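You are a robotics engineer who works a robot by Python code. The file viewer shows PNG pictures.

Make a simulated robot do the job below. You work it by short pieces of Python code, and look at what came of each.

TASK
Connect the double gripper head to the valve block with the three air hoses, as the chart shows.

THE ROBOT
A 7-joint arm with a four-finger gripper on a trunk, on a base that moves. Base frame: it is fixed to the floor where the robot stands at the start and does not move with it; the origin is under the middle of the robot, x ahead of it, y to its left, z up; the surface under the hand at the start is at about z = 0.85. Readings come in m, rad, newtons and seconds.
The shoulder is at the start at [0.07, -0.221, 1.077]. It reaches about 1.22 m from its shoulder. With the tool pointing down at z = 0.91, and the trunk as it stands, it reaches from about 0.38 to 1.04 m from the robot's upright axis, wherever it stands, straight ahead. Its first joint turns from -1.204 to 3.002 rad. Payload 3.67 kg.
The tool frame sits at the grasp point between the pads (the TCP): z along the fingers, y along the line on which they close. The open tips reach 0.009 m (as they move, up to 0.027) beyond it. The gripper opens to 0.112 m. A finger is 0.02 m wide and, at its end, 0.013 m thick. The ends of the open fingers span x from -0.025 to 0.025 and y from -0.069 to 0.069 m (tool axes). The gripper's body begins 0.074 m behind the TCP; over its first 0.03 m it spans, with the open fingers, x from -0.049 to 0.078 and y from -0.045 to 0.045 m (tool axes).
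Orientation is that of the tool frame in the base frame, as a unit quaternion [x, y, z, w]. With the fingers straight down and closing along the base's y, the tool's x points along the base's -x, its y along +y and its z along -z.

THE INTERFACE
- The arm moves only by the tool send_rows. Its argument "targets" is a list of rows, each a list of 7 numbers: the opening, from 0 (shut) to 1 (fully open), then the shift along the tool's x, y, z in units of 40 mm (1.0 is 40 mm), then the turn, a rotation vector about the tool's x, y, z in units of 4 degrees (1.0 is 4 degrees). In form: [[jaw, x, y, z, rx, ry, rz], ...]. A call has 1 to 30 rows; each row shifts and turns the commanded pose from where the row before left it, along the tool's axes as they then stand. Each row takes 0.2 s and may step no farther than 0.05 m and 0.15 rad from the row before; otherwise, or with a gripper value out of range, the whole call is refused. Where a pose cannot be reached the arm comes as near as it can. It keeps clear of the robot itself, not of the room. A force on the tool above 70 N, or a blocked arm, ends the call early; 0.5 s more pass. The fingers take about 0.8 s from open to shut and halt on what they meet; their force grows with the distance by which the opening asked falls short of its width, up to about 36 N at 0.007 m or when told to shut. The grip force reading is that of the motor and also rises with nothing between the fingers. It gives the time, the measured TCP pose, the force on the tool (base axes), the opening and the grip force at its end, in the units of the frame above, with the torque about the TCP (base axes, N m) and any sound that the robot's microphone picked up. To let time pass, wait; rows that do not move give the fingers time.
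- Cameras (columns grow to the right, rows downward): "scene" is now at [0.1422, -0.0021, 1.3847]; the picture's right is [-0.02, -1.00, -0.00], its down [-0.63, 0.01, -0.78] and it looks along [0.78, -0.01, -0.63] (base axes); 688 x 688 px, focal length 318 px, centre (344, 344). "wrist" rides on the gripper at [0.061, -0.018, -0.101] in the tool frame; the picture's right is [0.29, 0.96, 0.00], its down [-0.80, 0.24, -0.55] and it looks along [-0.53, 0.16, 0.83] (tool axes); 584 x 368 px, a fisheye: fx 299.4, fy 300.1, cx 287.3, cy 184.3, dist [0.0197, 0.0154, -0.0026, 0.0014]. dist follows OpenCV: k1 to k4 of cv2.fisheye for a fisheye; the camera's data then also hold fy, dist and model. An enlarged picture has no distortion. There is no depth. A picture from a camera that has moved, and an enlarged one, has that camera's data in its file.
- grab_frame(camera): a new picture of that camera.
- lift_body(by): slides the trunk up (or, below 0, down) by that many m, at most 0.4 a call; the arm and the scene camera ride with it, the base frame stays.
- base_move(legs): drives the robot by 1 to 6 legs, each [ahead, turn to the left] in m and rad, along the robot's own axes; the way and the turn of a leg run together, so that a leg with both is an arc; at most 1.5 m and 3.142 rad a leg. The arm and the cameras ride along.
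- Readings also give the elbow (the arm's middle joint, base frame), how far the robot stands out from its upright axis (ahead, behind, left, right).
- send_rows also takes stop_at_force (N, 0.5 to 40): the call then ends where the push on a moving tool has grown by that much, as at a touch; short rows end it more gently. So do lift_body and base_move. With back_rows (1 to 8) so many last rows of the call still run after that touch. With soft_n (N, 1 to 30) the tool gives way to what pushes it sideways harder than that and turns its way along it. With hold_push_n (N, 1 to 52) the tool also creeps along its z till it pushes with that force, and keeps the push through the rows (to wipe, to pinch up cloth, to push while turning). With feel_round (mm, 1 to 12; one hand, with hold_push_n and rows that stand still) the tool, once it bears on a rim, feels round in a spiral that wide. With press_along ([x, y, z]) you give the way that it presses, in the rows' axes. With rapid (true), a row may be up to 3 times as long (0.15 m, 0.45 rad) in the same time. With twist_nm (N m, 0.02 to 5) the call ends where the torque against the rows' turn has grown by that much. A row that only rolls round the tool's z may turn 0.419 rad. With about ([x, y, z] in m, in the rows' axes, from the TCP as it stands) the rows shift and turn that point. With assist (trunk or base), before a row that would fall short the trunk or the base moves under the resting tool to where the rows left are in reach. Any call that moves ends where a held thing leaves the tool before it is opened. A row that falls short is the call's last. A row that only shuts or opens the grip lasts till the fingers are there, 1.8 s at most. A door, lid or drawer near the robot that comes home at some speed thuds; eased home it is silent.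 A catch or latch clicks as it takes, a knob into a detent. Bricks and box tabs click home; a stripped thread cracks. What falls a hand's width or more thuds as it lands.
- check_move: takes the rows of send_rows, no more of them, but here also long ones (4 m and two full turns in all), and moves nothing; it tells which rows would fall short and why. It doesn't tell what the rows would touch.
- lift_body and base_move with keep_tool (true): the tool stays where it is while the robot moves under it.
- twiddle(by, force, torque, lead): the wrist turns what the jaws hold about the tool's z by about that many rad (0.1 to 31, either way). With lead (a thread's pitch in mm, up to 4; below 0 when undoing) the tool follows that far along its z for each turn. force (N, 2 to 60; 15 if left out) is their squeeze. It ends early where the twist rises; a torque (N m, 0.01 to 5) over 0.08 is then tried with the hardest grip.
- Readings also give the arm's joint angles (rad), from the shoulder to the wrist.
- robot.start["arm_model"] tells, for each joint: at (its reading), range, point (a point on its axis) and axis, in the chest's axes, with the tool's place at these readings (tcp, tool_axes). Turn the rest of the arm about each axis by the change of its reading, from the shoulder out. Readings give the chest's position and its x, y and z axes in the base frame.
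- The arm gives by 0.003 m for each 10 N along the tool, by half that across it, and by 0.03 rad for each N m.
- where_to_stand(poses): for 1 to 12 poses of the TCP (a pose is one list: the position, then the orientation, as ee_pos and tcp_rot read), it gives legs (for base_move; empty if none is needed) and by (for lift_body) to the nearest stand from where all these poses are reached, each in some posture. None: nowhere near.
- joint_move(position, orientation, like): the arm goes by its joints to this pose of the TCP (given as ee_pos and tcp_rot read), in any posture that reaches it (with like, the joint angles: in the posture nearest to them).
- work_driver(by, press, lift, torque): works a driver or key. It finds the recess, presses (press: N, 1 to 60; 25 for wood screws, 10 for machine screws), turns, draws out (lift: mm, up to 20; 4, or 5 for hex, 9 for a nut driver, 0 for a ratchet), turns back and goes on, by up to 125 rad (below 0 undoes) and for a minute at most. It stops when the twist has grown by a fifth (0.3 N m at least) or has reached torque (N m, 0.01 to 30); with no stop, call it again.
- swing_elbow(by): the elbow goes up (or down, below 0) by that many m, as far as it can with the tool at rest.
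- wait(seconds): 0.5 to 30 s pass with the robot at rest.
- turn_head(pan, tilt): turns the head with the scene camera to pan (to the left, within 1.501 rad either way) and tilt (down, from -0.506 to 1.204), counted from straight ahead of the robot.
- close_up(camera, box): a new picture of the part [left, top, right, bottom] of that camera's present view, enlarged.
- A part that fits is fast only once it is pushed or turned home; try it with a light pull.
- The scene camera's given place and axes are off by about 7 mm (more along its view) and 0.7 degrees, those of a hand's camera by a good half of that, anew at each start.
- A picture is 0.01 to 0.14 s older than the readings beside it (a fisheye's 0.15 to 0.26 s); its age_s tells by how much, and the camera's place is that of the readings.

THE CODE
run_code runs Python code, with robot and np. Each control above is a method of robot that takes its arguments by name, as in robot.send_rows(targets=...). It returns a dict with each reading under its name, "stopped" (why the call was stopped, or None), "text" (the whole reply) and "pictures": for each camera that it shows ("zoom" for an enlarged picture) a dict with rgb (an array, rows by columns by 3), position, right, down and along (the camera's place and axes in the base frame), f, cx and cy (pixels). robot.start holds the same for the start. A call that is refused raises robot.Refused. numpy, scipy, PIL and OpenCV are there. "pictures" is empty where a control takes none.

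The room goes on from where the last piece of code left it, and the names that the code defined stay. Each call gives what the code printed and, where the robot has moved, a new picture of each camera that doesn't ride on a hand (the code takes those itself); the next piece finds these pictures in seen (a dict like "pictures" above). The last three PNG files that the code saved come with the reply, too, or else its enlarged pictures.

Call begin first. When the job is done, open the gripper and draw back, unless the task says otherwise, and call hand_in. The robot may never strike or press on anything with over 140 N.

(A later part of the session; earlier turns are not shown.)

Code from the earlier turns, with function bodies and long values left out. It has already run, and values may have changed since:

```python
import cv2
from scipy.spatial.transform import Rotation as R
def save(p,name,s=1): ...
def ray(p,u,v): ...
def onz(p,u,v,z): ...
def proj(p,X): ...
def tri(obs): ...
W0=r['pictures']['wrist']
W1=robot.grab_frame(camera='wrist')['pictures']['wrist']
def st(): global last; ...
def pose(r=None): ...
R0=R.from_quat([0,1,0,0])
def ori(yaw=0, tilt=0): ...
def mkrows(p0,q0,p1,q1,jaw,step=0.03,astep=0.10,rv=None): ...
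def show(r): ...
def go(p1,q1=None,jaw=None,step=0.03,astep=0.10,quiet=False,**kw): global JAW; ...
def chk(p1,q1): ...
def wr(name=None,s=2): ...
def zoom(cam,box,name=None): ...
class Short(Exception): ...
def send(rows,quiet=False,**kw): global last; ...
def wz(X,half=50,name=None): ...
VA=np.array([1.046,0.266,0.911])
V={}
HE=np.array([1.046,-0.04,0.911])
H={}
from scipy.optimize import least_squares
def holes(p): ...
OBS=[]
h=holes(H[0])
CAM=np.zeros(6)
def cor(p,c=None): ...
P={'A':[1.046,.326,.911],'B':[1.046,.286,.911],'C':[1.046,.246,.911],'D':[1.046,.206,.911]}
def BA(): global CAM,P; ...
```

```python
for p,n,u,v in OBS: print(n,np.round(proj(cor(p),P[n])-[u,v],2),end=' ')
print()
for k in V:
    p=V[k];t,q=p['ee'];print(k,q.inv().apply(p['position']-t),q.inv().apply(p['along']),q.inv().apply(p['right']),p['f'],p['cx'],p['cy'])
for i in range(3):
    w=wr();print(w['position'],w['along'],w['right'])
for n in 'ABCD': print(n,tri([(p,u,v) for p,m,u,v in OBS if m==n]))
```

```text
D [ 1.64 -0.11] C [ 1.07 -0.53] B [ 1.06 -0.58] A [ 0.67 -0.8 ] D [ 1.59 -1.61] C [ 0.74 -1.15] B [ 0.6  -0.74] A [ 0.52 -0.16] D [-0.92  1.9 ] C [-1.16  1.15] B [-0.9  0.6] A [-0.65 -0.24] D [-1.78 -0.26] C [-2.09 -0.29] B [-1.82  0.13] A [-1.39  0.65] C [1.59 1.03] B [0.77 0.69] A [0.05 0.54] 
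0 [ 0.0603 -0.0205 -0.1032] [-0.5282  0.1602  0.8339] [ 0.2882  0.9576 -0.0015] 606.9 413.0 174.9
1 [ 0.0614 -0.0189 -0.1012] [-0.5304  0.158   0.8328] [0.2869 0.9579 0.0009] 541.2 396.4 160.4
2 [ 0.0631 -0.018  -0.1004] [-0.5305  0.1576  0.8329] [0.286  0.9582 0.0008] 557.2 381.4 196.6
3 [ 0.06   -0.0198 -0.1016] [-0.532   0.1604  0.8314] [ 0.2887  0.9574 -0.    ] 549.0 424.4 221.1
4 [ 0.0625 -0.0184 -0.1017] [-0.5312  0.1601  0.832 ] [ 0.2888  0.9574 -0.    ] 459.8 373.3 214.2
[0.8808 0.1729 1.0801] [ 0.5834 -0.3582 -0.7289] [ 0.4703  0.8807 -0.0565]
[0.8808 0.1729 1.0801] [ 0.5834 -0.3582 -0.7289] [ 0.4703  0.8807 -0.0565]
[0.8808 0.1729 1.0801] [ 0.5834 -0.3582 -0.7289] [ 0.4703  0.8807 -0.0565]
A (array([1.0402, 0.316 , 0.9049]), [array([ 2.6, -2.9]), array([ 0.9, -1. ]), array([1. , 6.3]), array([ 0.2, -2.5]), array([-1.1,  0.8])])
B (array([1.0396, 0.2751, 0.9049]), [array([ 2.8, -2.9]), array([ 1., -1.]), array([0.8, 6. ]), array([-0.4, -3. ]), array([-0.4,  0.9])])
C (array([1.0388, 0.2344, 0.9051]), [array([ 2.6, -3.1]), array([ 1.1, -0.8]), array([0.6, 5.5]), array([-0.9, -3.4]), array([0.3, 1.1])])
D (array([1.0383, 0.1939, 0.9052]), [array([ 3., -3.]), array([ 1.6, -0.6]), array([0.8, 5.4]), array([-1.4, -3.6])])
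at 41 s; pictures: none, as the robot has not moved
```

```python
def probe(n=5):
    for i in range(n):
        r=st();w=wr();t,q=pose();print(r['time_s'],t,r['tcp_rot'],w['position'],q.inv().apply(w['position']-t),r['chest position'])
probe(3)
go([0.93,0.20,1.02],ori(-20,5))
probe(6)
```

```text
41.5 [0.9493 0.1317 0.9904] [0.377, 0.922, -0.036, 0.078] [0.8808 0.173  1.0801] [ 0.0613 -0.0193 -0.1015] [0.1708, 0.2674, 1.3739]
42.0 [0.9493 0.1317 0.9904] [0.377, 0.922, -0.036, 0.078] [0.8808 0.173  1.0801] [ 0.0613 -0.0193 -0.1015] [0.1708, 0.2674, 1.3739]
42.5 [0.9493 0.1317 0.9904] [0.377, 0.922, -0.036, 0.078] [0.8808 0.1729 1.0801] [ 0.0613 -0.0193 -0.1015] [0.1708, 0.2674, 1.3739]
t 43.9 p [0.9274 0.1992 1.0195] -x [ 0.933 -0.347  0.093] z [ 0.088 -0.03  -0.996] F [0.3, 0.5, -1.0] T [0.01, 0.02, 0.04] w 0.1123 g 0.0 stop None
    ["joints allow a turn about the tool's z of: [2.618, -4.538]"]
44.4 [0.9277 0.199  1.0191] [0.178, 0.983, -0.006, 0.044] [0.8578 0.2062 1.1154] [ 0.0592 -0.0174 -0.102 ] [0.1707, 0.2674, 1.3735]
44.9 [0.9277 0.1989 1.0191] [0.178, 0.983, -0.006, 0.044] [0.8579 0.2061 1.1154] [ 0.0591 -0.0173 -0.102 ] [0.1708, 0.2674, 1.3735]
45.4 [0.9278 0.1989 1.0191] [0.178, 0.983, -0.006, 0.044] [0.8579 0.2061 1.1154] [ 0.0592 -0.0174 -0.102 ] [0.1708, 0.2674, 1.3735]
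45.9 [0.9278 0.1989 1.0191] [0.178, 0.983, -0.006, 0.044] [0.8579 0.2061 1.1154] [ 0.0592 -0.0174 -0.102 ] [0.1708, 0.2674, 1.3735]
46.4 [0.9278 0.1989 1.0191] [0.178, 0.983, -0.006, 0.044] [0.8579 0.2061 1.1154] [ 0.0592 -0.0174 -0.102 ] [0.1708, 0.2674, 1.3735]
46.9 [0.9278 0.1989 1.0191] [0.178, 0.983, -0.006, 0.044] [0.8579 0.2061 1.1154] [ 0.0592 -0.0174 -0.102 ] [0.1708, 0.2674, 1.3735]
at 47 s; pictures: scene
```

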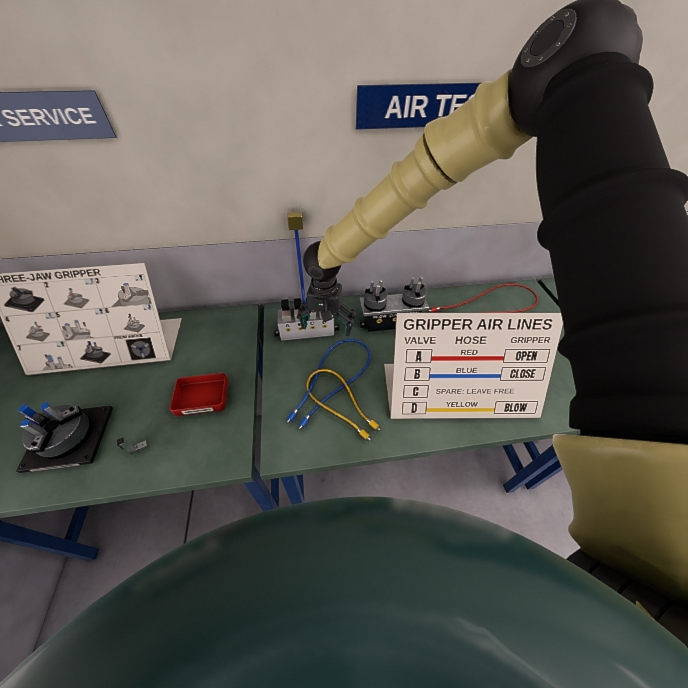

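```python
def addobs(p,names,tol=22):
    h=holes(p);got=[]
    if len(h)==0: return got
    for n in names:
        uv=proj(cor(p),P[n]);d=np.linalg.norm(h[:,:2]-uv,axis=1);i=d.argmin()
        if d[i]<tol: OBS.append((p,n,h[i,0]+.5,h[i,1]+.5));got.append((n,np.round(h[i,:2]+.5-uv,1)))
    return got
VA=np.array([1.04,0.26,0.902])
for k,(pp,o) in enumerate([([0.93,0.30,1.05],(-70,10)),([0.96,0.36,1.0],(-80,0)),([0.90,0.30,1.08],(-20,25)),([0.97,0.30,0.96],(-20,10)),([0.96,0.22,1.0],(45,0)),([0.95,0.22,1.06],(60,0)),([0.93,0.27,0.95],(0,10))]):
    go(pp,ori(*o),quiet=True);st();p=wz(VA,120);V[5+k]=p;print(addobs(p,'ABCD'))
BA()
for k in V: print(k,[np.round(proj(cor(p),P[n])-[u,v],1) for p,n,u,v in OBS if p is V[k]])
```

```text
[('A', array([-0.2, -0.5])), ('B', array([-0.6, -1. ])), ('C', array([-0.7, -1.8])), ('D', array([-1.4, -1.9]))]
[('A', array([-0.6,  7.5])), ('B', array([-0.6,  5.5])), ('C', array([-0.4,  3.4])), ('D', array([-1. ,  2.8]))]
[('A', array([-0.8, -6.1])), ('B', array([-0.9, -5.9])), ('C', array([-0.9, -6. ])), ('D', array([-1.6, -6.1]))]
[('A', array([-4.5,  1.7])), ('B', array([-5.2,  1.8])), ('C', array([-5.9,  1.4])), ('D', array([-7.5,  1.1]))]
[('A', array([ 6.8, -2.1])), ('B', array([ 7.5, -1.4])), ('C', array([ 8.1, -1. ])), ('D', array([ 8.8, -1.3]))]
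[('A', array([ 4.5, -1.4])), ('B', array([ 5. , -0.6])), ('C', array([5.4, 0.1])), ('D', array([6.3, 0.3]))]
[('A', array([-0.2, -2.4])), ('B', array([-0.1, -1.9])), ('C', array([-0.5, -1.8])), ('D', array([-1.4, -1.7]))]
CAM [-0.0014  0.0039  0.0107  0.0052  0.0062 -0.0034] sd [0.0004 0.0003 0.0004 0.001  0.0012 0.0015] rms mm 0.6151674372214536
A [1.0379 0.3179 0.8967] [0.0002 0.0002 0.0005]
B [1.0376 0.278  0.8967] [0.0002 0.0001 0.0005]
C [1.0371 0.2381 0.8969] [0.0002 0.0002 0.0005]
D [1.0368 0.1981 0.8971] [0.0002 0.0002 0.0005]
0 [array([ 3. , -1.2]), array([ 2.5, -1.3]), array([ 2. , -1.3]), array([ 1.3, -1.4])]
1 [array([ 1.5, -2.5]), array([ 1.6, -2.3]), array([ 1.7, -2.1]), array([ 1.8, -1.9])]
2 [array([-2.8,  2.3]), array([-2.6,  1.7]), array([-2.6,  1.6]), array([-2.5,  1.2])]
3 [array([-0.3, -2.5]), array([-0. , -2.2]), array([ 0.3, -1.7]), array([ 0.6, -1.4])]
4 [array([-0.3,  1.6]), array([-0.9,  1.5]), array([-1.4,  1.4])]
5 [array([-0.7,  0.2]), array([-0.5,  0.2]), array([-0.3,  0.3]), array([-0.1,  0.2])]
6 [array([ 0.2, -0.8]), array([ 0.2, -0.3]), array([0.2, 0.2]), array([ 0.3, -0.1])]
7 [array([0.3, 0.7]), array([0.1, 0.6]), array([-0. ,  0.8]), array([-0.1,  1. ])]
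8 [array([ 0.9, -0.6]), array([ 1.4, -0.8]), array([ 1.9, -0.8]), array([ 2.3, -0.5])]
9 [array([-2.3,  0.9]), array([-2.5,  0.8]), array([-2.4,  0.7]), array([-2.5,  0.9])]
10 [array([-0.4,  0. ]), array([-0.3, -0.3]), array([-0.2, -0.6]), array([-0.3, -0.7])]
11 [array([0.8, 2.5]), array([0.7, 2.3]), array([0.8, 2.3]), array([0.7, 2.4])]
at 65 s; pictures: scene, 095_zoom.png, 099_zoom.png, 103_zoom.png
```

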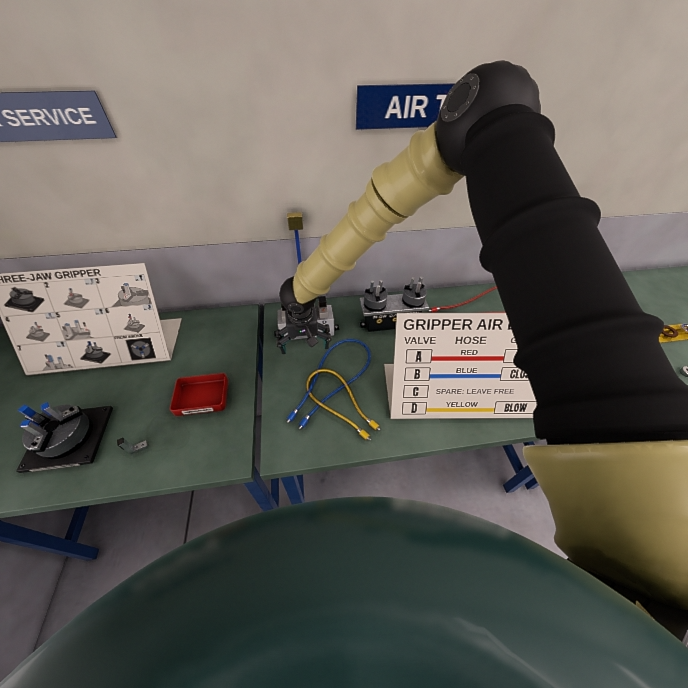

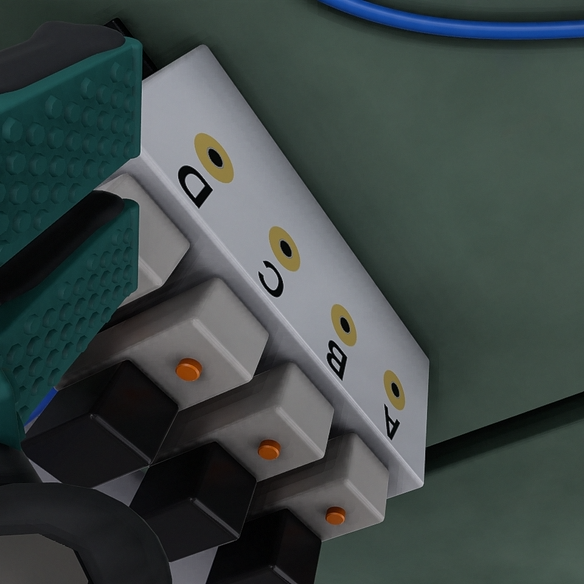

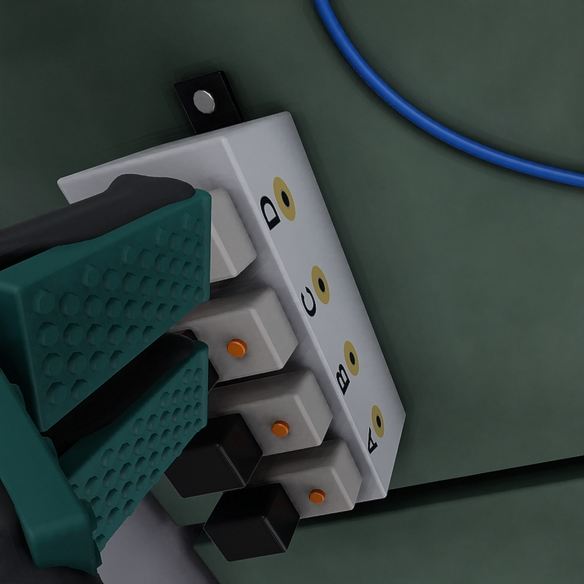

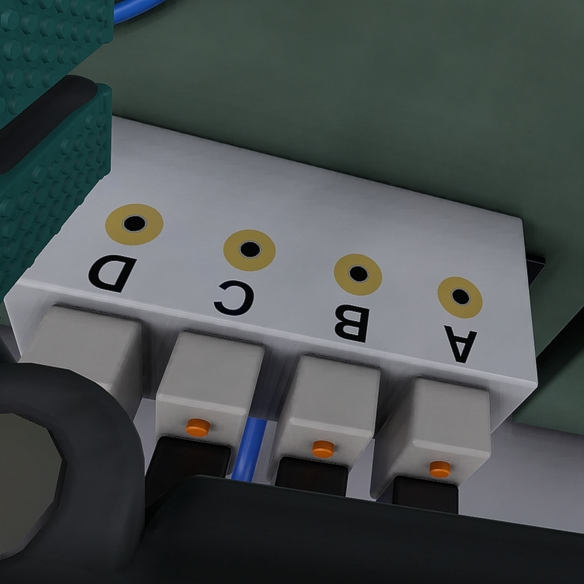

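```python
NOM=dict(position=np.array([0.061,-0.018,-0.101]))
aa=np.mean([V[k]['ee'][1].inv().apply(V[k]['along']) for k in V],0);rr=np.mean([V[k]['ee'][1].inv().apply(V[k]['right']) for k in V],0)
pp=np.array([V[k]['ee'][1].inv().apply(V[k]['position']-V[k]['ee'][0]) for k in V]);print(pp.mean(0),pp.std(0))
aa/=np.linalg.norm(aa);rr-=aa*(rr@aa);rr/=np.linalg.norm(rr);dd=np.cross(aa,rr);print(aa,rr,dd)
NOM.update(along=aa,right=rr,down=dd,ee=(np.zeros(3),R.identity()))
def intool(p,c=None):
    q=dict(p);q.update(NOM);return cor(q,c)
go([0.85,0.27,1.05],ori(0,0),quiet=True);st()
w=wr()
for s in(-1,1):
    for x in(.025,.005,-.005,-.025): print(s,x,2*proj(intool(w,np.zeros(6)),[x,s*0.056,0.009]),2*proj(intool(w),[x,s*0.056,0.009]))
FL=zoom('wrist',[60,65,200,205],'a.png');FR=zoom('wrist',[360,140,500,280],'b.png')
```

```text
[ 0.0615 -0.019  -0.1016] [0.001  0.0007 0.0008]
[-0.5307  0.1593  0.8325] [ 0.2874  0.9578 -0.0001] [-0.7974  0.2392 -0.5541]
-1 0.025 [331.6478 153.3286] [293.3814 159.5915]
-1 0.005 [320.7705 245.5958] [284.5503 259.2036]
-1 -0.005 [317.0683 287.4486] [282.1425 303.8481]
-1 -0.025 [312.3466 362.3158] [280.2182 382.6973]
1 0.025 [849.775  302.3382] [858.5474 321.4218]
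1 0.005 [809.182  374.6443] [813.4288 398.7335]
1 -0.005 [789.776  407.5878] [792.011  433.5036]
1 -0.025 [753.3301 466.9211] [752.1593 495.2724]
at 67 s; pictures: scene, a.png, b.png
```

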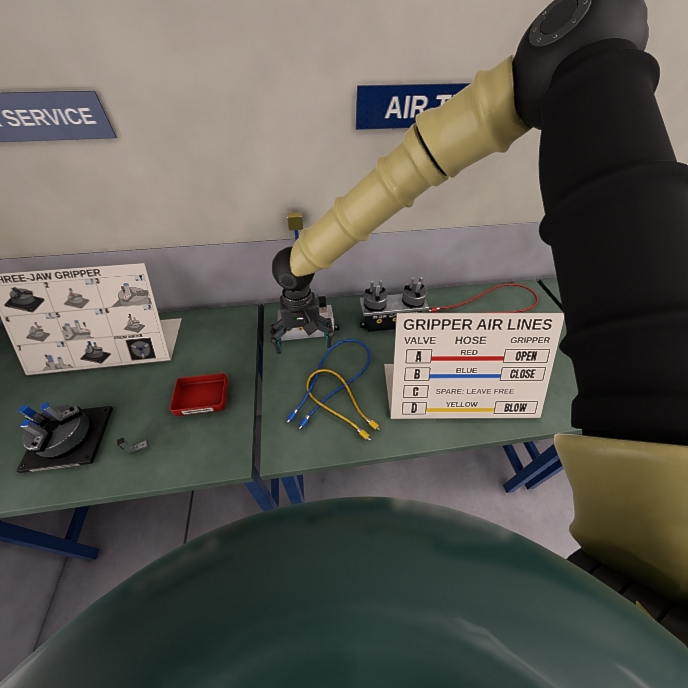

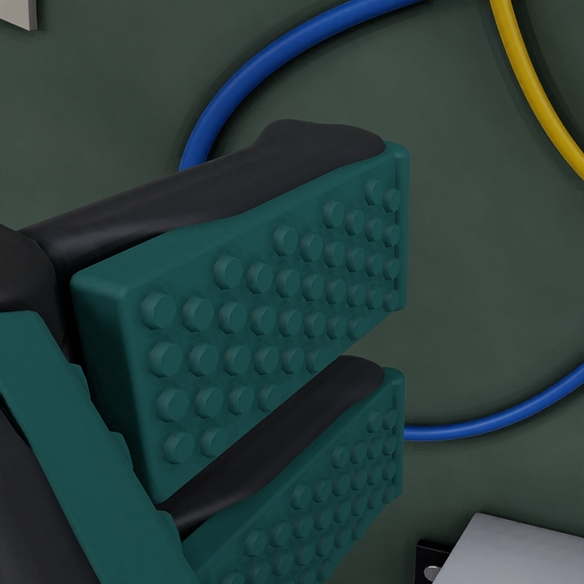

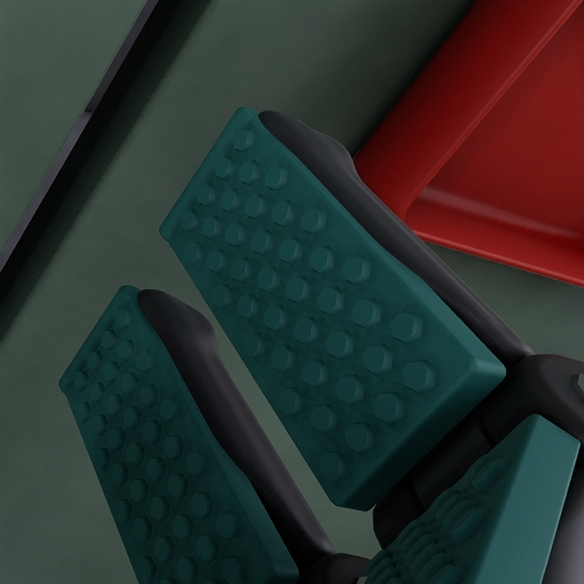

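```python
FING=[(FL,[.025,-.056,.009],409,151),(FL,[.005,-.056,.009],407,305),(FL,[-.005,-.056,.009],404,374),(FL,[-.025,-.056,.009],402,492),
(FR,[.025,.056,.009],240,107),(FR,[.005,.056,.009],159,233),(FR,[-.005,.056,.009],122,286),(FR,[-.025,.056,.009],58,386)]
def BA():
    global CAM,P
    names=sorted(set(o[1] for o in OBS));views=[]
    for o in OBS:
        if not any(o[0] is v for v in views): views.append(o[0])
    vi=[[o[0] is v for v in views].index(True) for o in OBS]
    nN=3*len(names)
    def f(x):
        c=x[:6];X=dict(zip(names,x[6:6+nN].reshape(-1,3)));E=x[6+nN:].reshape(-1,6);res=[]
        Q=[cor(v,c+e) for v,e in zip(views,E)]
        for (p,n,u,v),i in zip(OBS,vi):
            q=Q[i];d=ray(q,u,v);w=X[n]-q['position']
            res+=list((w-d*(w@d))/0.00012)
        for p,Xf,u,v in FING:
            q=intool(p,c);d=ray(q,u,v);w=np.array(Xf)-q['position'];res+=list((w-d*(w@d))/0.001)
        res+=list((E[:,:3]/0.0008).ravel())+list((E[:,3:]/0.0015).ravel())
        res+=list(c[:3]/0.005)+list(c[3:]/0.007)
        return np.array(res)
    x0=np.r_[CAM,np.concatenate([P[n] for n in names]),np.zeros(6*len(views))]
    s=least_squares(f,x0,x_scale=0.001,max_nfev=15)
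    CAM=s.x[:6];P.update(zip(names,s.x[6:6+nN].reshape(-1,3)))
    for v,e in zip(views,s.x[6+nN:].reshape(-1,6)): v['e']=e
    sd=np.sqrt(np.diag(np.linalg.inv(s.jac.T@s.jac)))
    print('CAM',CAM,'sd',sd[:6],'chi',2*s.cost,len(OBS)*2+16-6-nN)
    for i,n in enumerate(names):print(n,P[n],sd[6+3*i:9+3*i])
BA()
def C(p): return cor(p,CAM+p.get('e',0))
def T(*o): 
    X,r=tri([(C(p),u,v) for p,u,v in o]);return np.round(X,4),np.round(np.abs(r).max(),1)
print('blk bottom D side',T((V[0],146,117),(V[1],161,81),(V[2],193,194),(V[3],170,25)))
print('blk bottom A side',T((V[0],475,201),(V[1],481,164),(V[2],467,96),(V[3],469,238),(V[4],480,233)))
print('blk top A side',T((V[0],489,304),(V[1],481,292),(V[2],470,218),(V[3],470,358),(V[4],517,353)))
print('button A',T((V[0],414,366),(V[1],405,351),(V[2],422,314),(V[3],389,401),(V[4],434,439)))
print('beige top front A',T((V[0],453,347),(V[1],442,340),(V[2],448,284),(V[4],482,416)))
print('coil top front A',T((V[0],431,433),(V[1],416,408),(V[2],469,374),(V[3],383,470)))
```

```text
CAM [-0.0007  0.0029  0.0087  0.0031  0.0019 -0.004 ] sd [0.0005 0.0006 0.0006 0.0025 0.0018 0.0036] chi 35.167258515449404 92
A [1.0376 0.3177 0.8995] [0.0005 0.0004 0.0008]
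B [1.0373 0.2777 0.8995] [0.0005 0.0004 0.0008]
C [1.0369 0.2378 0.8997] [0.0005 0.0004 0.0008]
D [1.0365 0.1979 0.8998] [0.0005 0.0005 0.0009]
blk bottom D side (array([1.0371, 0.1696, 0.8517]), np.float64(3.9))
blk bottom A side (array([1.039 , 0.3473, 0.85  ]), np.float64(1.3))
blk top A side (array([1.0392, 0.3471, 0.9278]), np.float64(3.2))
button A (array([1.058 , 0.3175, 0.9551]), np.float64(0.7))
beige top front A (array([1.0492, 0.3324, 0.9494]), np.float64(1.9))
coil top front A (array([1.0743, 0.33  , 0.9748]), np.float64(3.7))
at 67 s; pictures: none, as the robot has not moved
```

```python
W0['ee']=(None,R0);W1['ee']=(None,R0)
print('TL',T((W1,781/2,385/2),(W0,850/2,640/2)) )
print('TR',T((W1,383/2,220/2),(W0,236/2,458/2)) )
go([0.95,0.22,1.20],ori(0,0),quiet=True)
go([0.97,0.0,1.20],ori(0,-15),quiet=True);st()
W3=wr('w.png');W3['ee']=pose()
HE=np.array([1.036,-0.04,0.90])
H[1]=wz(HE+[0,0,0.02],90,'a.png')
print(last['joint angles'],last['elbow'])
```

```text
TL (array([0.8606, 0.028 , 1.0988]), np.float64(7.3))
TR (array([ 0.7943, -0.3789,  1.1088]), np.float64(6.4))
[2.126, 0.578, 0.73, 1.478, -0.873, -1.375, 0.536] [0.6322, -0.2195, 1.5884]
at 71 s; pictures: scene, w.png, a.png
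```

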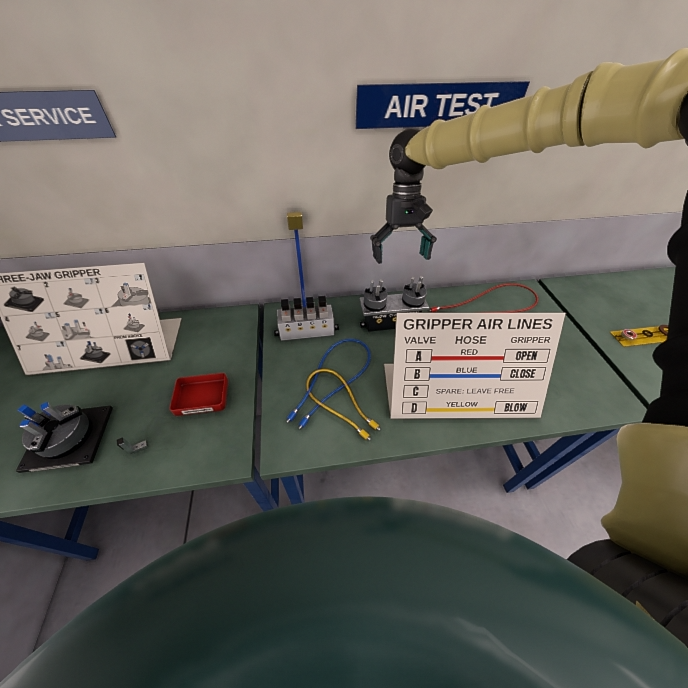

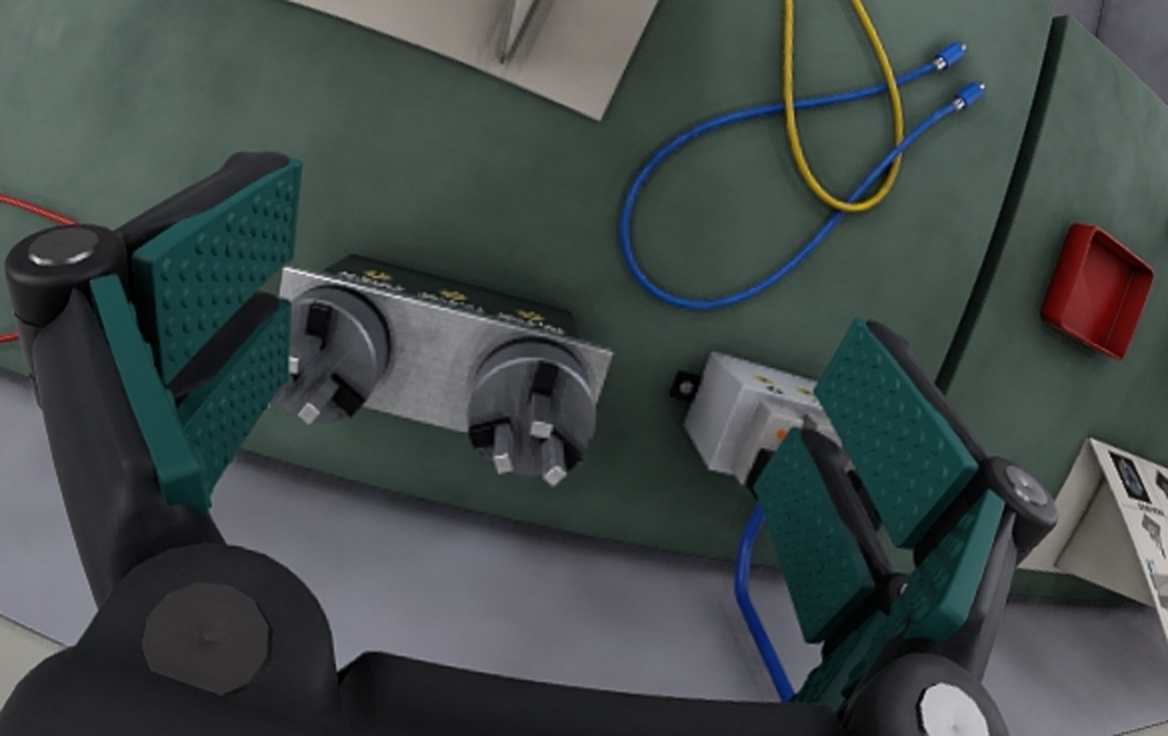

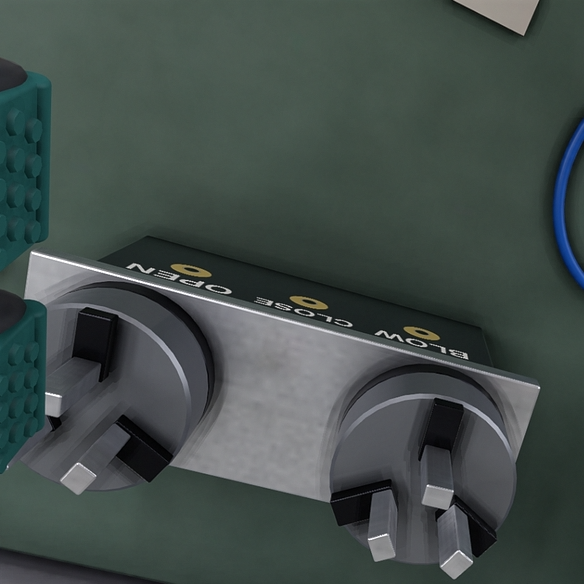

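```python
print('foot corner',onz(C(W3),600/2,121/2,0.852),onz(C(W3),290/2,2/2,0.852))
print('plate TL',T((H[0],521,224),(H[1],541,386)))
print('jaw front left',T((H[1],438,494),(W3,271,214.5)))
go([0.93,-0.03,1.22],ori(0,-42),quiet=True);st()
W4=wr('a.png');W4['ee']=pose()
go([0.93,0.10,1.22],ori(30,-35),quiet=True);st()
W5=wr('b.png');W5['ee']=pose()
print(last['joint angles'],last['elbow'])
```

```text
foot corner [0.8896 0.0243 0.852 ] [ 0.8548 -0.2286  0.852 ]
plate TL (array([1.0357, 0.068 , 0.9371]), np.float64(1.7))
jaw front left (array([ 0.9351, -0.0177,  1.3024]), np.float64(0.7))
[2.054, 0.353, 0.81, 1.41, -0.848, -1.742, 0.201] [0.6909, -0.1113, 1.5867]
at 75 s; pictures: scene, a.png, b.png
```

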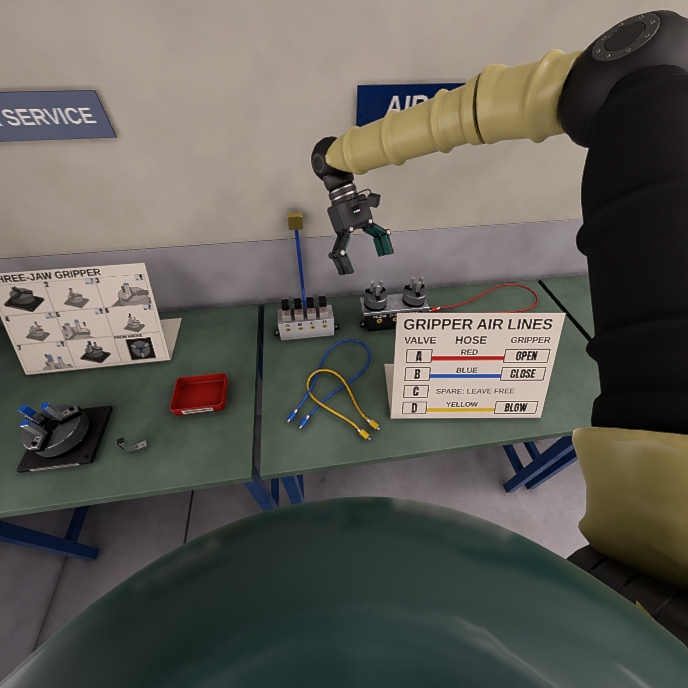

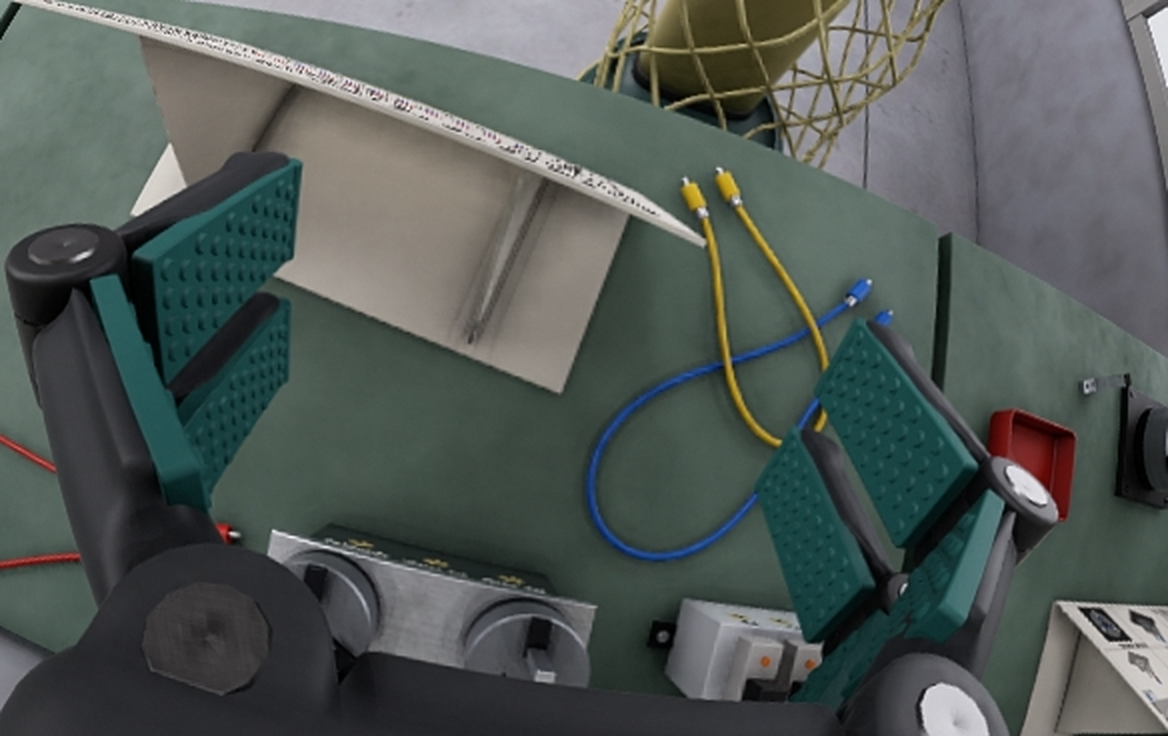

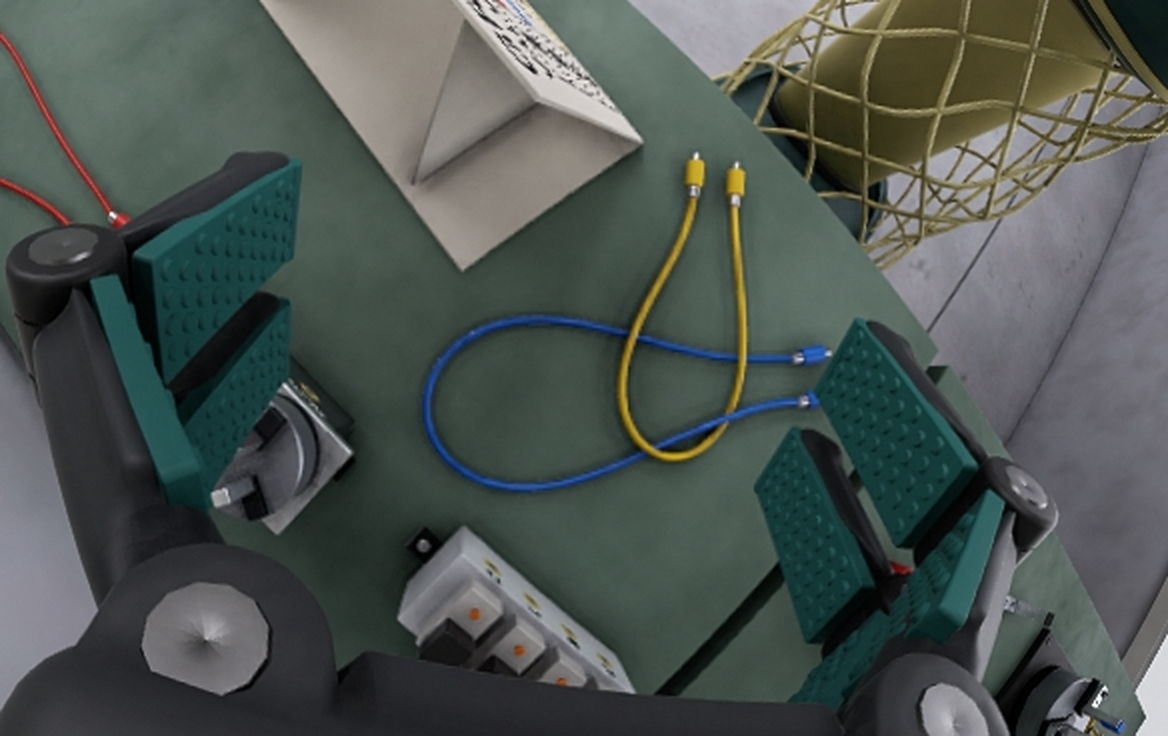

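```python
print('chart TL',T((W4,706/2,245/2),(W5,537/2,101/2),(W1,781/2,385/2)))
print('chart BL',T((W5,643/2,143/2),(W1,787/2,186/2)))
print('jaw',T((H[1],438,494),(W4,544/2,677/2),(W5,220/2,497/2)))
print('plate R',T((H[1],31,251),(W4,272/2,530/2),(H[0],207,299)))
go([0.97,0.16,1.15],ori(0,0),quiet=True)
go([0.975,0.12,0.98],ori(0,0),quiet=True)
print(last['joint angles'],last['elbow'])
st();H[2]=wz([1.036,0.0,0.91],110,'a.png')
```

```text
chart TL (array([0.847 , 0.0309, 1.1111]), np.float64(2.2))
chart BL (array([0.6978, 0.0517, 0.8536]), np.float64(0.1))
jaw (array([1.0745, 0.0298, 1.0061]), np.float64(18.4))
plate R (array([ 1.0374, -0.1566,  0.9249]), np.float64(4.0))
[1.901, 0.394, 0.668, 1.559, -1.15, -0.857, 0.85] [0.7094, -0.1333, 1.509]
at 80 s; pictures: scene, a.png
```

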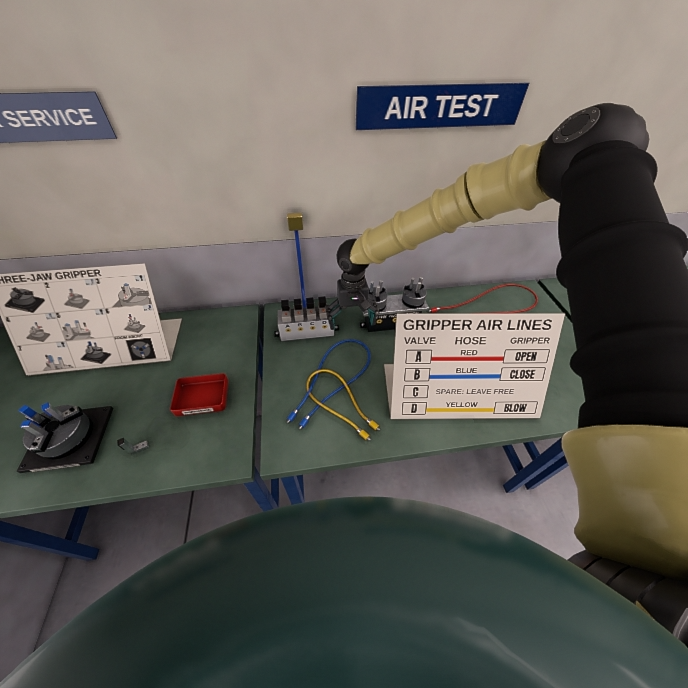

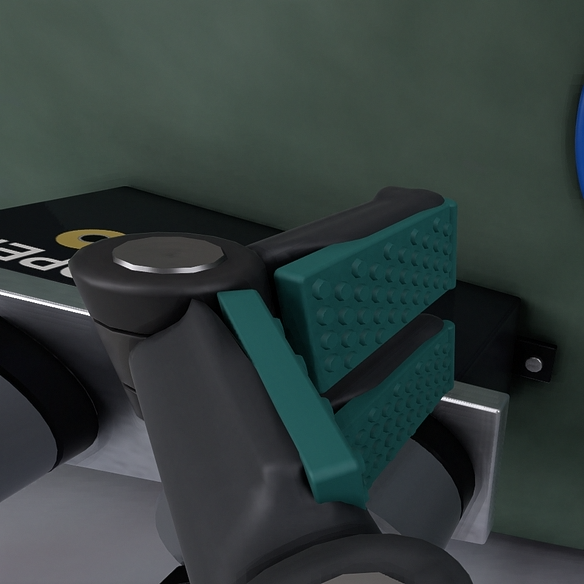

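```python
CTL=np.array([0.847,0.031,1.112]);CTR=np.array([0.788,-0.385,1.112]);CBL=np.array([0.698,0.052,0.853]);CBR=np.array([0.639,-0.364,0.853])
CH=np.array([ (CTL*a+CTR*(1-a))*b+(CBL*a+CBR*(1-a))*(1-b) for a in np.linspace(0,1,43) for b in np.linspace(0,1,31)])
def segd(a,b):
    t=np.clip((CH-a)@(b-a)/((b-a)@(b-a)),0,1);return np.linalg.norm(CH-a-t[:,None]*(b-a),axis=1).min()
BOX=[([-0.026,-0.075,-0.074],[0.026,0.075,0.027]),([-0.05,-0.055,-0.104],[0.08,0.055,-0.074]),([-0.055,-0.06,-0.17],[0.11,0.06,-0.104]),([-0.055,-0.055,-0.28],[0.055,0.055,-0.17])]
def handclr(p,q):
    L=q.inv().apply(CH-p)
    return min(np.linalg.norm(np.maximum(0,np.maximum(np.array(a)-L,L-np.array(b))),axis=1).min() for a,b in BOX)
def clr():
    p,q=pose();w=p-q.apply([0,0,0.2215]);print('clear: hand %.3f forearm %.3f'%(handclr(p,q),segd(w,np.array(last['elbow']))-0.055),'J',last['joint angles'],'E',last['elbow'])
_go=go
def go(p1,q1=None,jaw=None,minclr=0.015,**kw):
    p0,q0=pose();q=q0 if q1 is None else q1;rv=(q0.inv()*q).as_rotvec()
    c=min(handclr(p0+(np.array(p1)-p0)*t,q0*R.from_rotvec(rv*t)) for t in np.linspace(0.05,1,20))
    if c<minclr: raise Exception('chart clearance %.3f'%c)
    return _go(p1,q1,jaw,**kw)
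last=robot.swing_elbow(by=0.06);clr()
go([0.98,-0.02,0.98],ori(0,0),quiet=True);clr()
st();H[3]=wz([1.036,-0.04,0.92],130,'a.png')
go([0.98,-0.07,0.95],ori(0,3),quiet=True);clr()
st();H[4]=wz([1.036,-0.06,0.91],140,'b.png')
go([0.98,-0.11,1.0],ori(30,0),quiet=True);clr()
st();H[5]=wz([1.036,-0.04,0.92],130,'c.png')
```

```text
clear: hand 0.035 forearm 0.123 J [2.007, 0.229, 0.422, 1.56, -0.831, -0.674, 0.682] E [0.7151, -0.0616, 1.5602]
clear: hand 0.020 forearm 0.109 J [2.04, 0.412, 0.349, 1.569, -0.853, -0.684, 0.515] E [0.6842, -0.1549, 1.5615]
clear: hand 0.021 forearm 0.089 J [1.998, 0.468, 0.321, 1.546, -0.908, -0.607, 0.485] E [0.6784, -0.1814, 1.537]
clear: hand 0.030 forearm 0.130 J [2.039, 0.599, 0.419, 1.531, -0.976, -0.801, -0.082] E [0.6441, -0.2377, 1.5416]
at 88 s; pictures: scene, a.png, b.png, c.png
```

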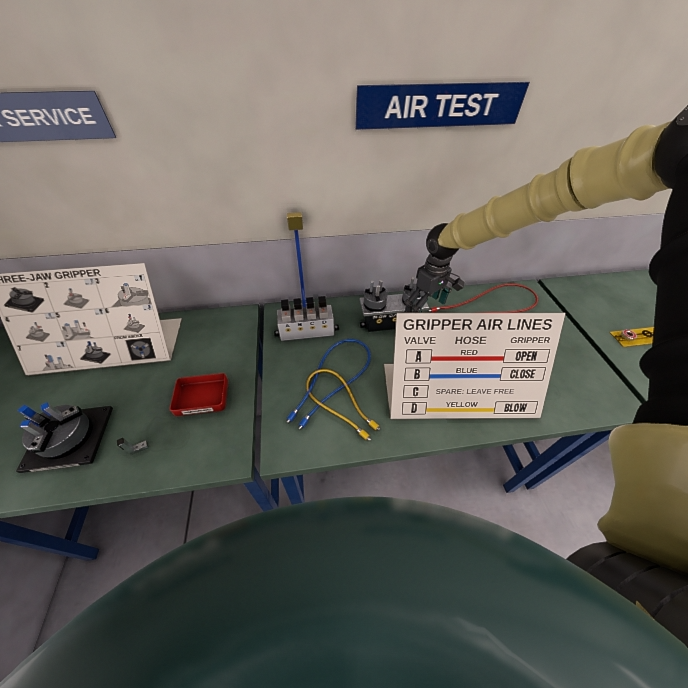

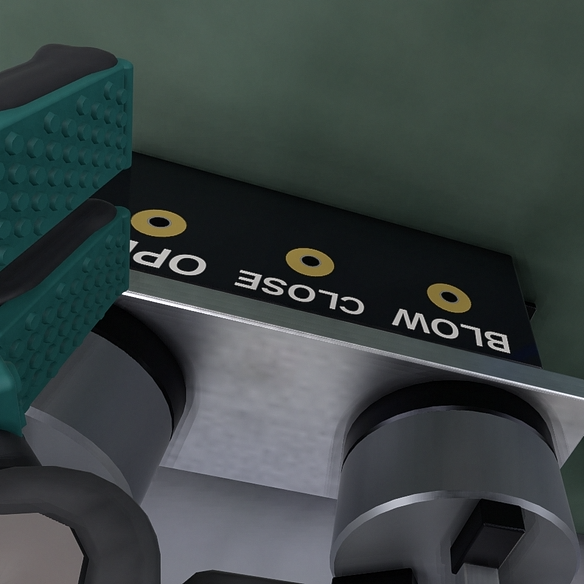

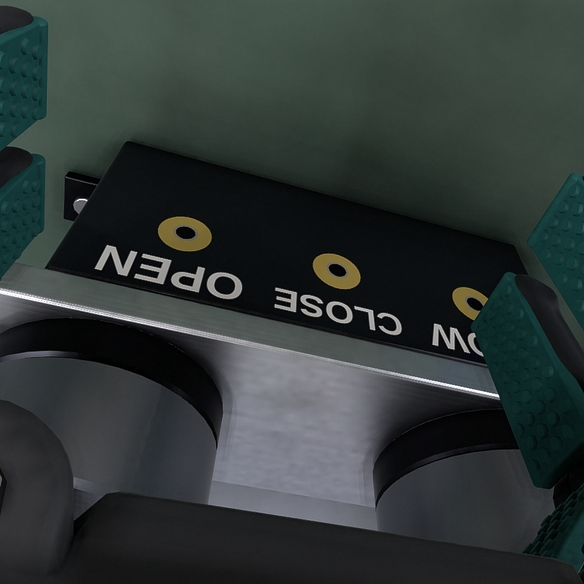

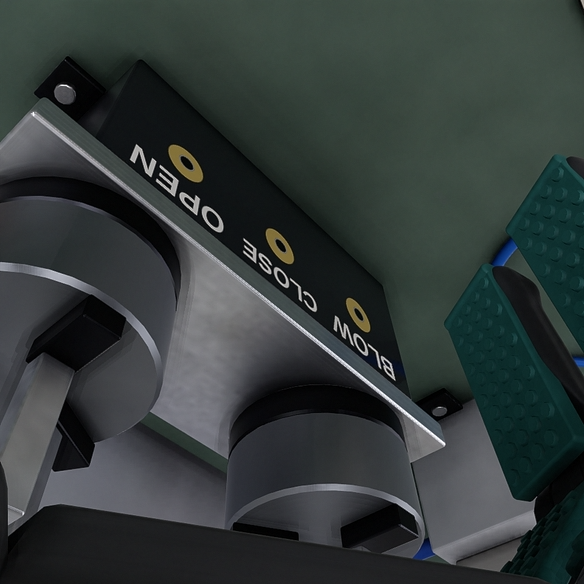

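```python
for n,o in dict(OPEN=[(H[3],159,222),(H[4],185,233),(H[5],185,163)],CLOSE=[(H[3],310,261),(H[4],337,270),(H[5],280,246)],BLOW=[(H[3],449,297),(H[5],358,314),(H[0],434,186)]).items():
    P[n]=T(*o)[0]
for k in (0,3,4,5): print(k,addobs(H[k],['OPEN','CLOSE','BLOW']))
BA()
print('plate TL',T((H[5],446,443),(H[0],521,224),(H[1],541,386)),'TR',T((H[5],33,110),(H[1],31,251)))
print('cyl jaw',T((H[3],503,517),(H[5],379,524),(H[1],448,402)))
go([1.0,-0.13,1.10],ori(30,0),quiet=True)
go([1.06,-0.22,1.08],ori(90,0),quiet=True);clr()
st();RW=wr('w.png');RW['ee']=pose()
RZ=wz([1.08,-0.23,0.86],50,'a.png')
```

```text
0 [('OPEN', array([ 2.4, -0.8])), ('CLOSE', array([ 3.9, -1.1])), ('BLOW', array([0.9, 0. ]))]
3 [('OPEN', array([0.5, 1.2])), ('CLOSE', array([0.7, 1.8])), ('BLOW', array([-1.6,  0.8]))]
4 [('OPEN', array([-0.1, -2.3])), ('CLOSE', array([-1. , -2.1]))]
5 [('OPEN', array([2.3, 1.1])), ('CLOSE', array([1.5, 1.2])), ('BLOW', array([2. , 0.6]))]
CAM [-0.0006  0.003   0.0086  0.0032  0.0019 -0.0029] sd [0.0005 0.0006 0.0006 0.0024 0.0017 0.0032] chi 38.99014742405226 105
A [1.0377 0.3176 0.8994] [0.0005 0.0004 0.0008]
B [1.0373 0.2777 0.8995] [0.0005 0.0004 0.0008]
BLOW [1.0339 0.0126 0.8987] [0.0007 0.0006 0.0009]
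C [1.0369 0.2378 0.8996] [0.0005 0.0004 0.0008]
CLOSE [ 1.0333 -0.0424  0.8989] [0.0007 0.0006 0.001 ]
D [1.0364 0.1978 0.8998] [0.0005 0.0005 0.0008]
OPEN [ 1.0328 -0.0974  0.899 ] [0.0008 0.0006 0.0011]
plate TL (array([1.0349, 0.068 , 0.9377]), np.float64(2.0)) TR (array([ 1.0326, -0.1522,  0.9398]), np.float64(2.2))
cyl jaw (array([1.0412, 0.0227, 0.9866]), np.float64(14.7))
clear: hand 0.171 forearm 0.224 J [1.958, 0.719, 0.651, 1.208, -1.016, -1.101, -1.353] E [0.6253, -0.2836, 1.5025]
at 92 s; pictures: scene, w.png, a.png
```

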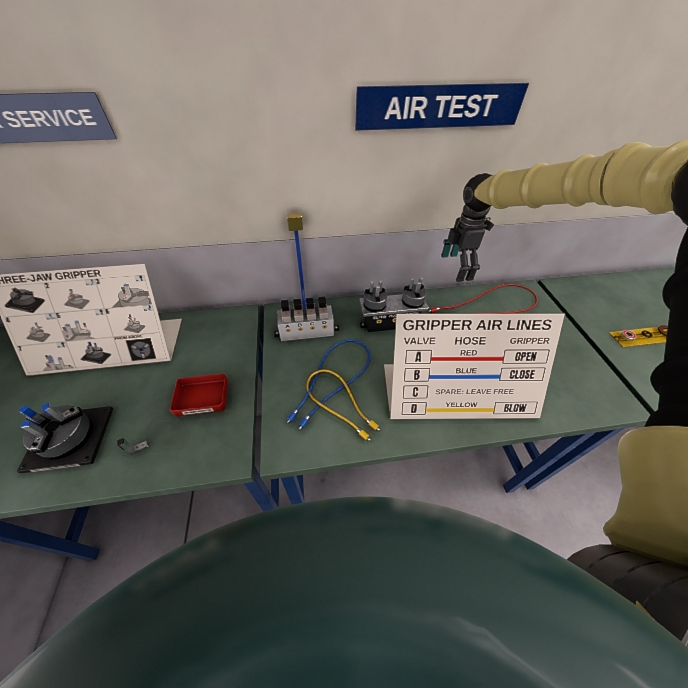

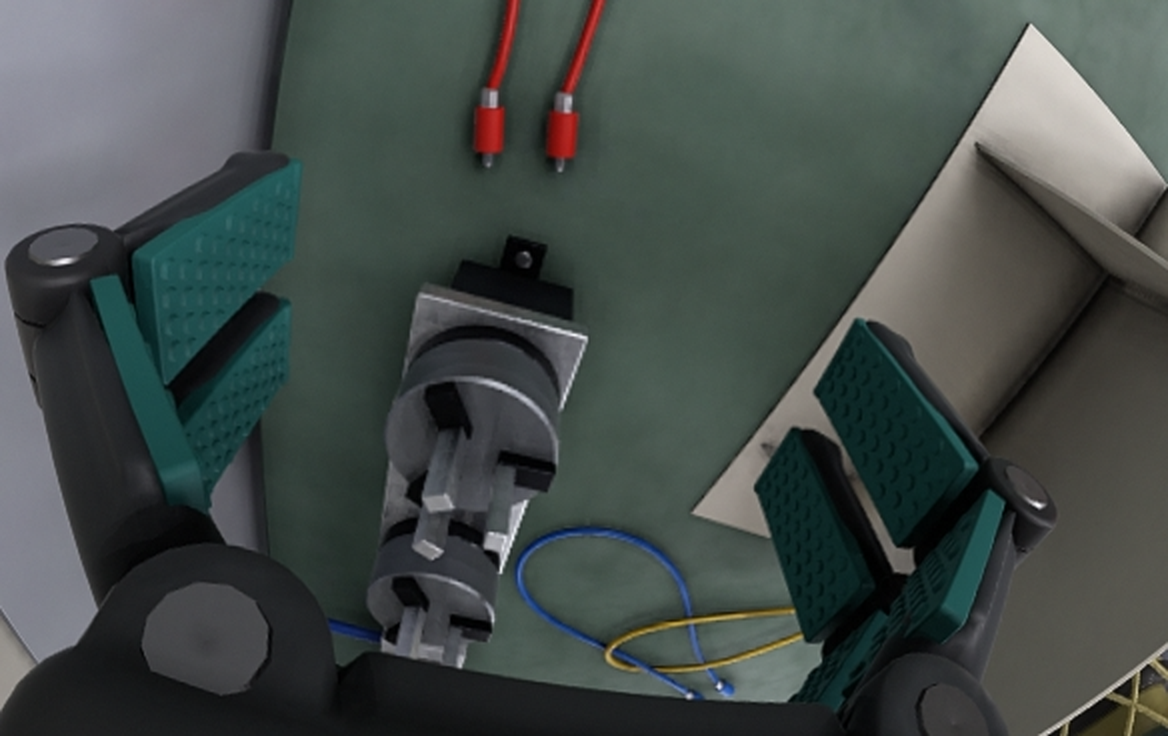

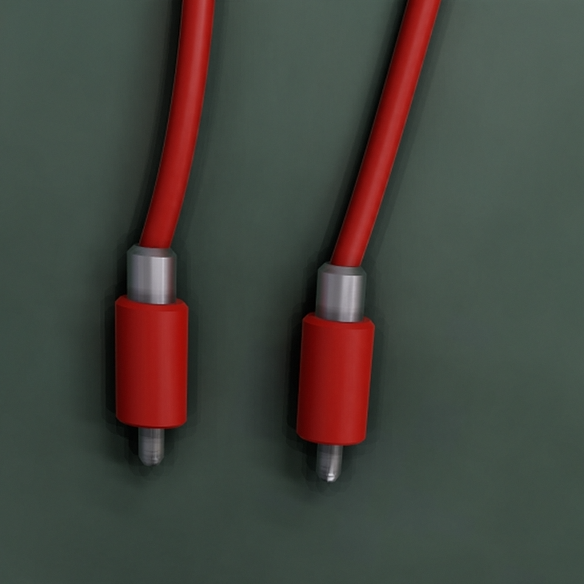

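```python
print('front jaw tip',T((RW,497/2,541/2),(H[1],50,404)),'side tip',T((RW,429/2,549/2),(H[1],79,478)))
print('block outer top',T((RW,554/2,471/2),(H[1],97,313),(H[5],108,322)))
c=C(RZ);zc=0.859
for n,(u,v) in dict(tip=(328,482),sl_f=(332,440),sl_b=(339,318),fer_b=(342,268),wl=(300,380),wr=(372,385),nl=(317,458),nr=(341,459),tip2=(151,466),sl_f2=(151,424),sl_b2=(152,300),fl=(317,293),fr=(366,295)).items(): print(n,onz(c,u,v,zc))
go([1.06,-0.27,1.08],ori(90,-25),quiet=True);st();RW2=wr('w.png');RW2['ee']=pose()
go([1.07,-0.25,0.93],ori(80,0),quiet=True);clr();st()
RZ2=wz([1.07,-0.22,0.86],70,'a.png')
```

```text
front jaw tip (array([ 1.0564, -0.1081,  1.0292]), np.float64(2.2)) side tip (array([ 1.0804, -0.0954,  1.0299]), np.float64(1.0))
block outer top (array([ 1.0361, -0.1092,  0.9878]), np.float64(8.9))
tip [ 1.0628 -0.2016  0.859 ]
sl_f [ 1.0644 -0.2104  0.859 ]
sl_b [ 1.0697 -0.234   0.859 ]
fer_b [ 1.0717 -0.2431  0.859 ]
wl [ 1.0742 -0.2201  0.859 ]
wr [ 1.0594 -0.2235  0.859 ]
nl [ 1.0665 -0.2058  0.859 ]
nr [ 1.0615 -0.2071  0.859 ]
tip2 [ 1.1006 -0.1938  0.859 ]
sl_f2 [ 1.1024 -0.2024  0.859 ]
sl_b2 [ 1.1073 -0.2263  0.859 ]
fl [ 1.0753 -0.2372  0.859 ]
fr [ 1.0656 -0.2398  0.859 ]
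clear: hand 0.198 forearm 0.115 J [1.712, 0.67, 0.672, 1.025, -0.977, -0.977, -1.293] E [0.6591, -0.2609, 1.4035]
at 96 s; pictures: scene, w.png, a.png
```

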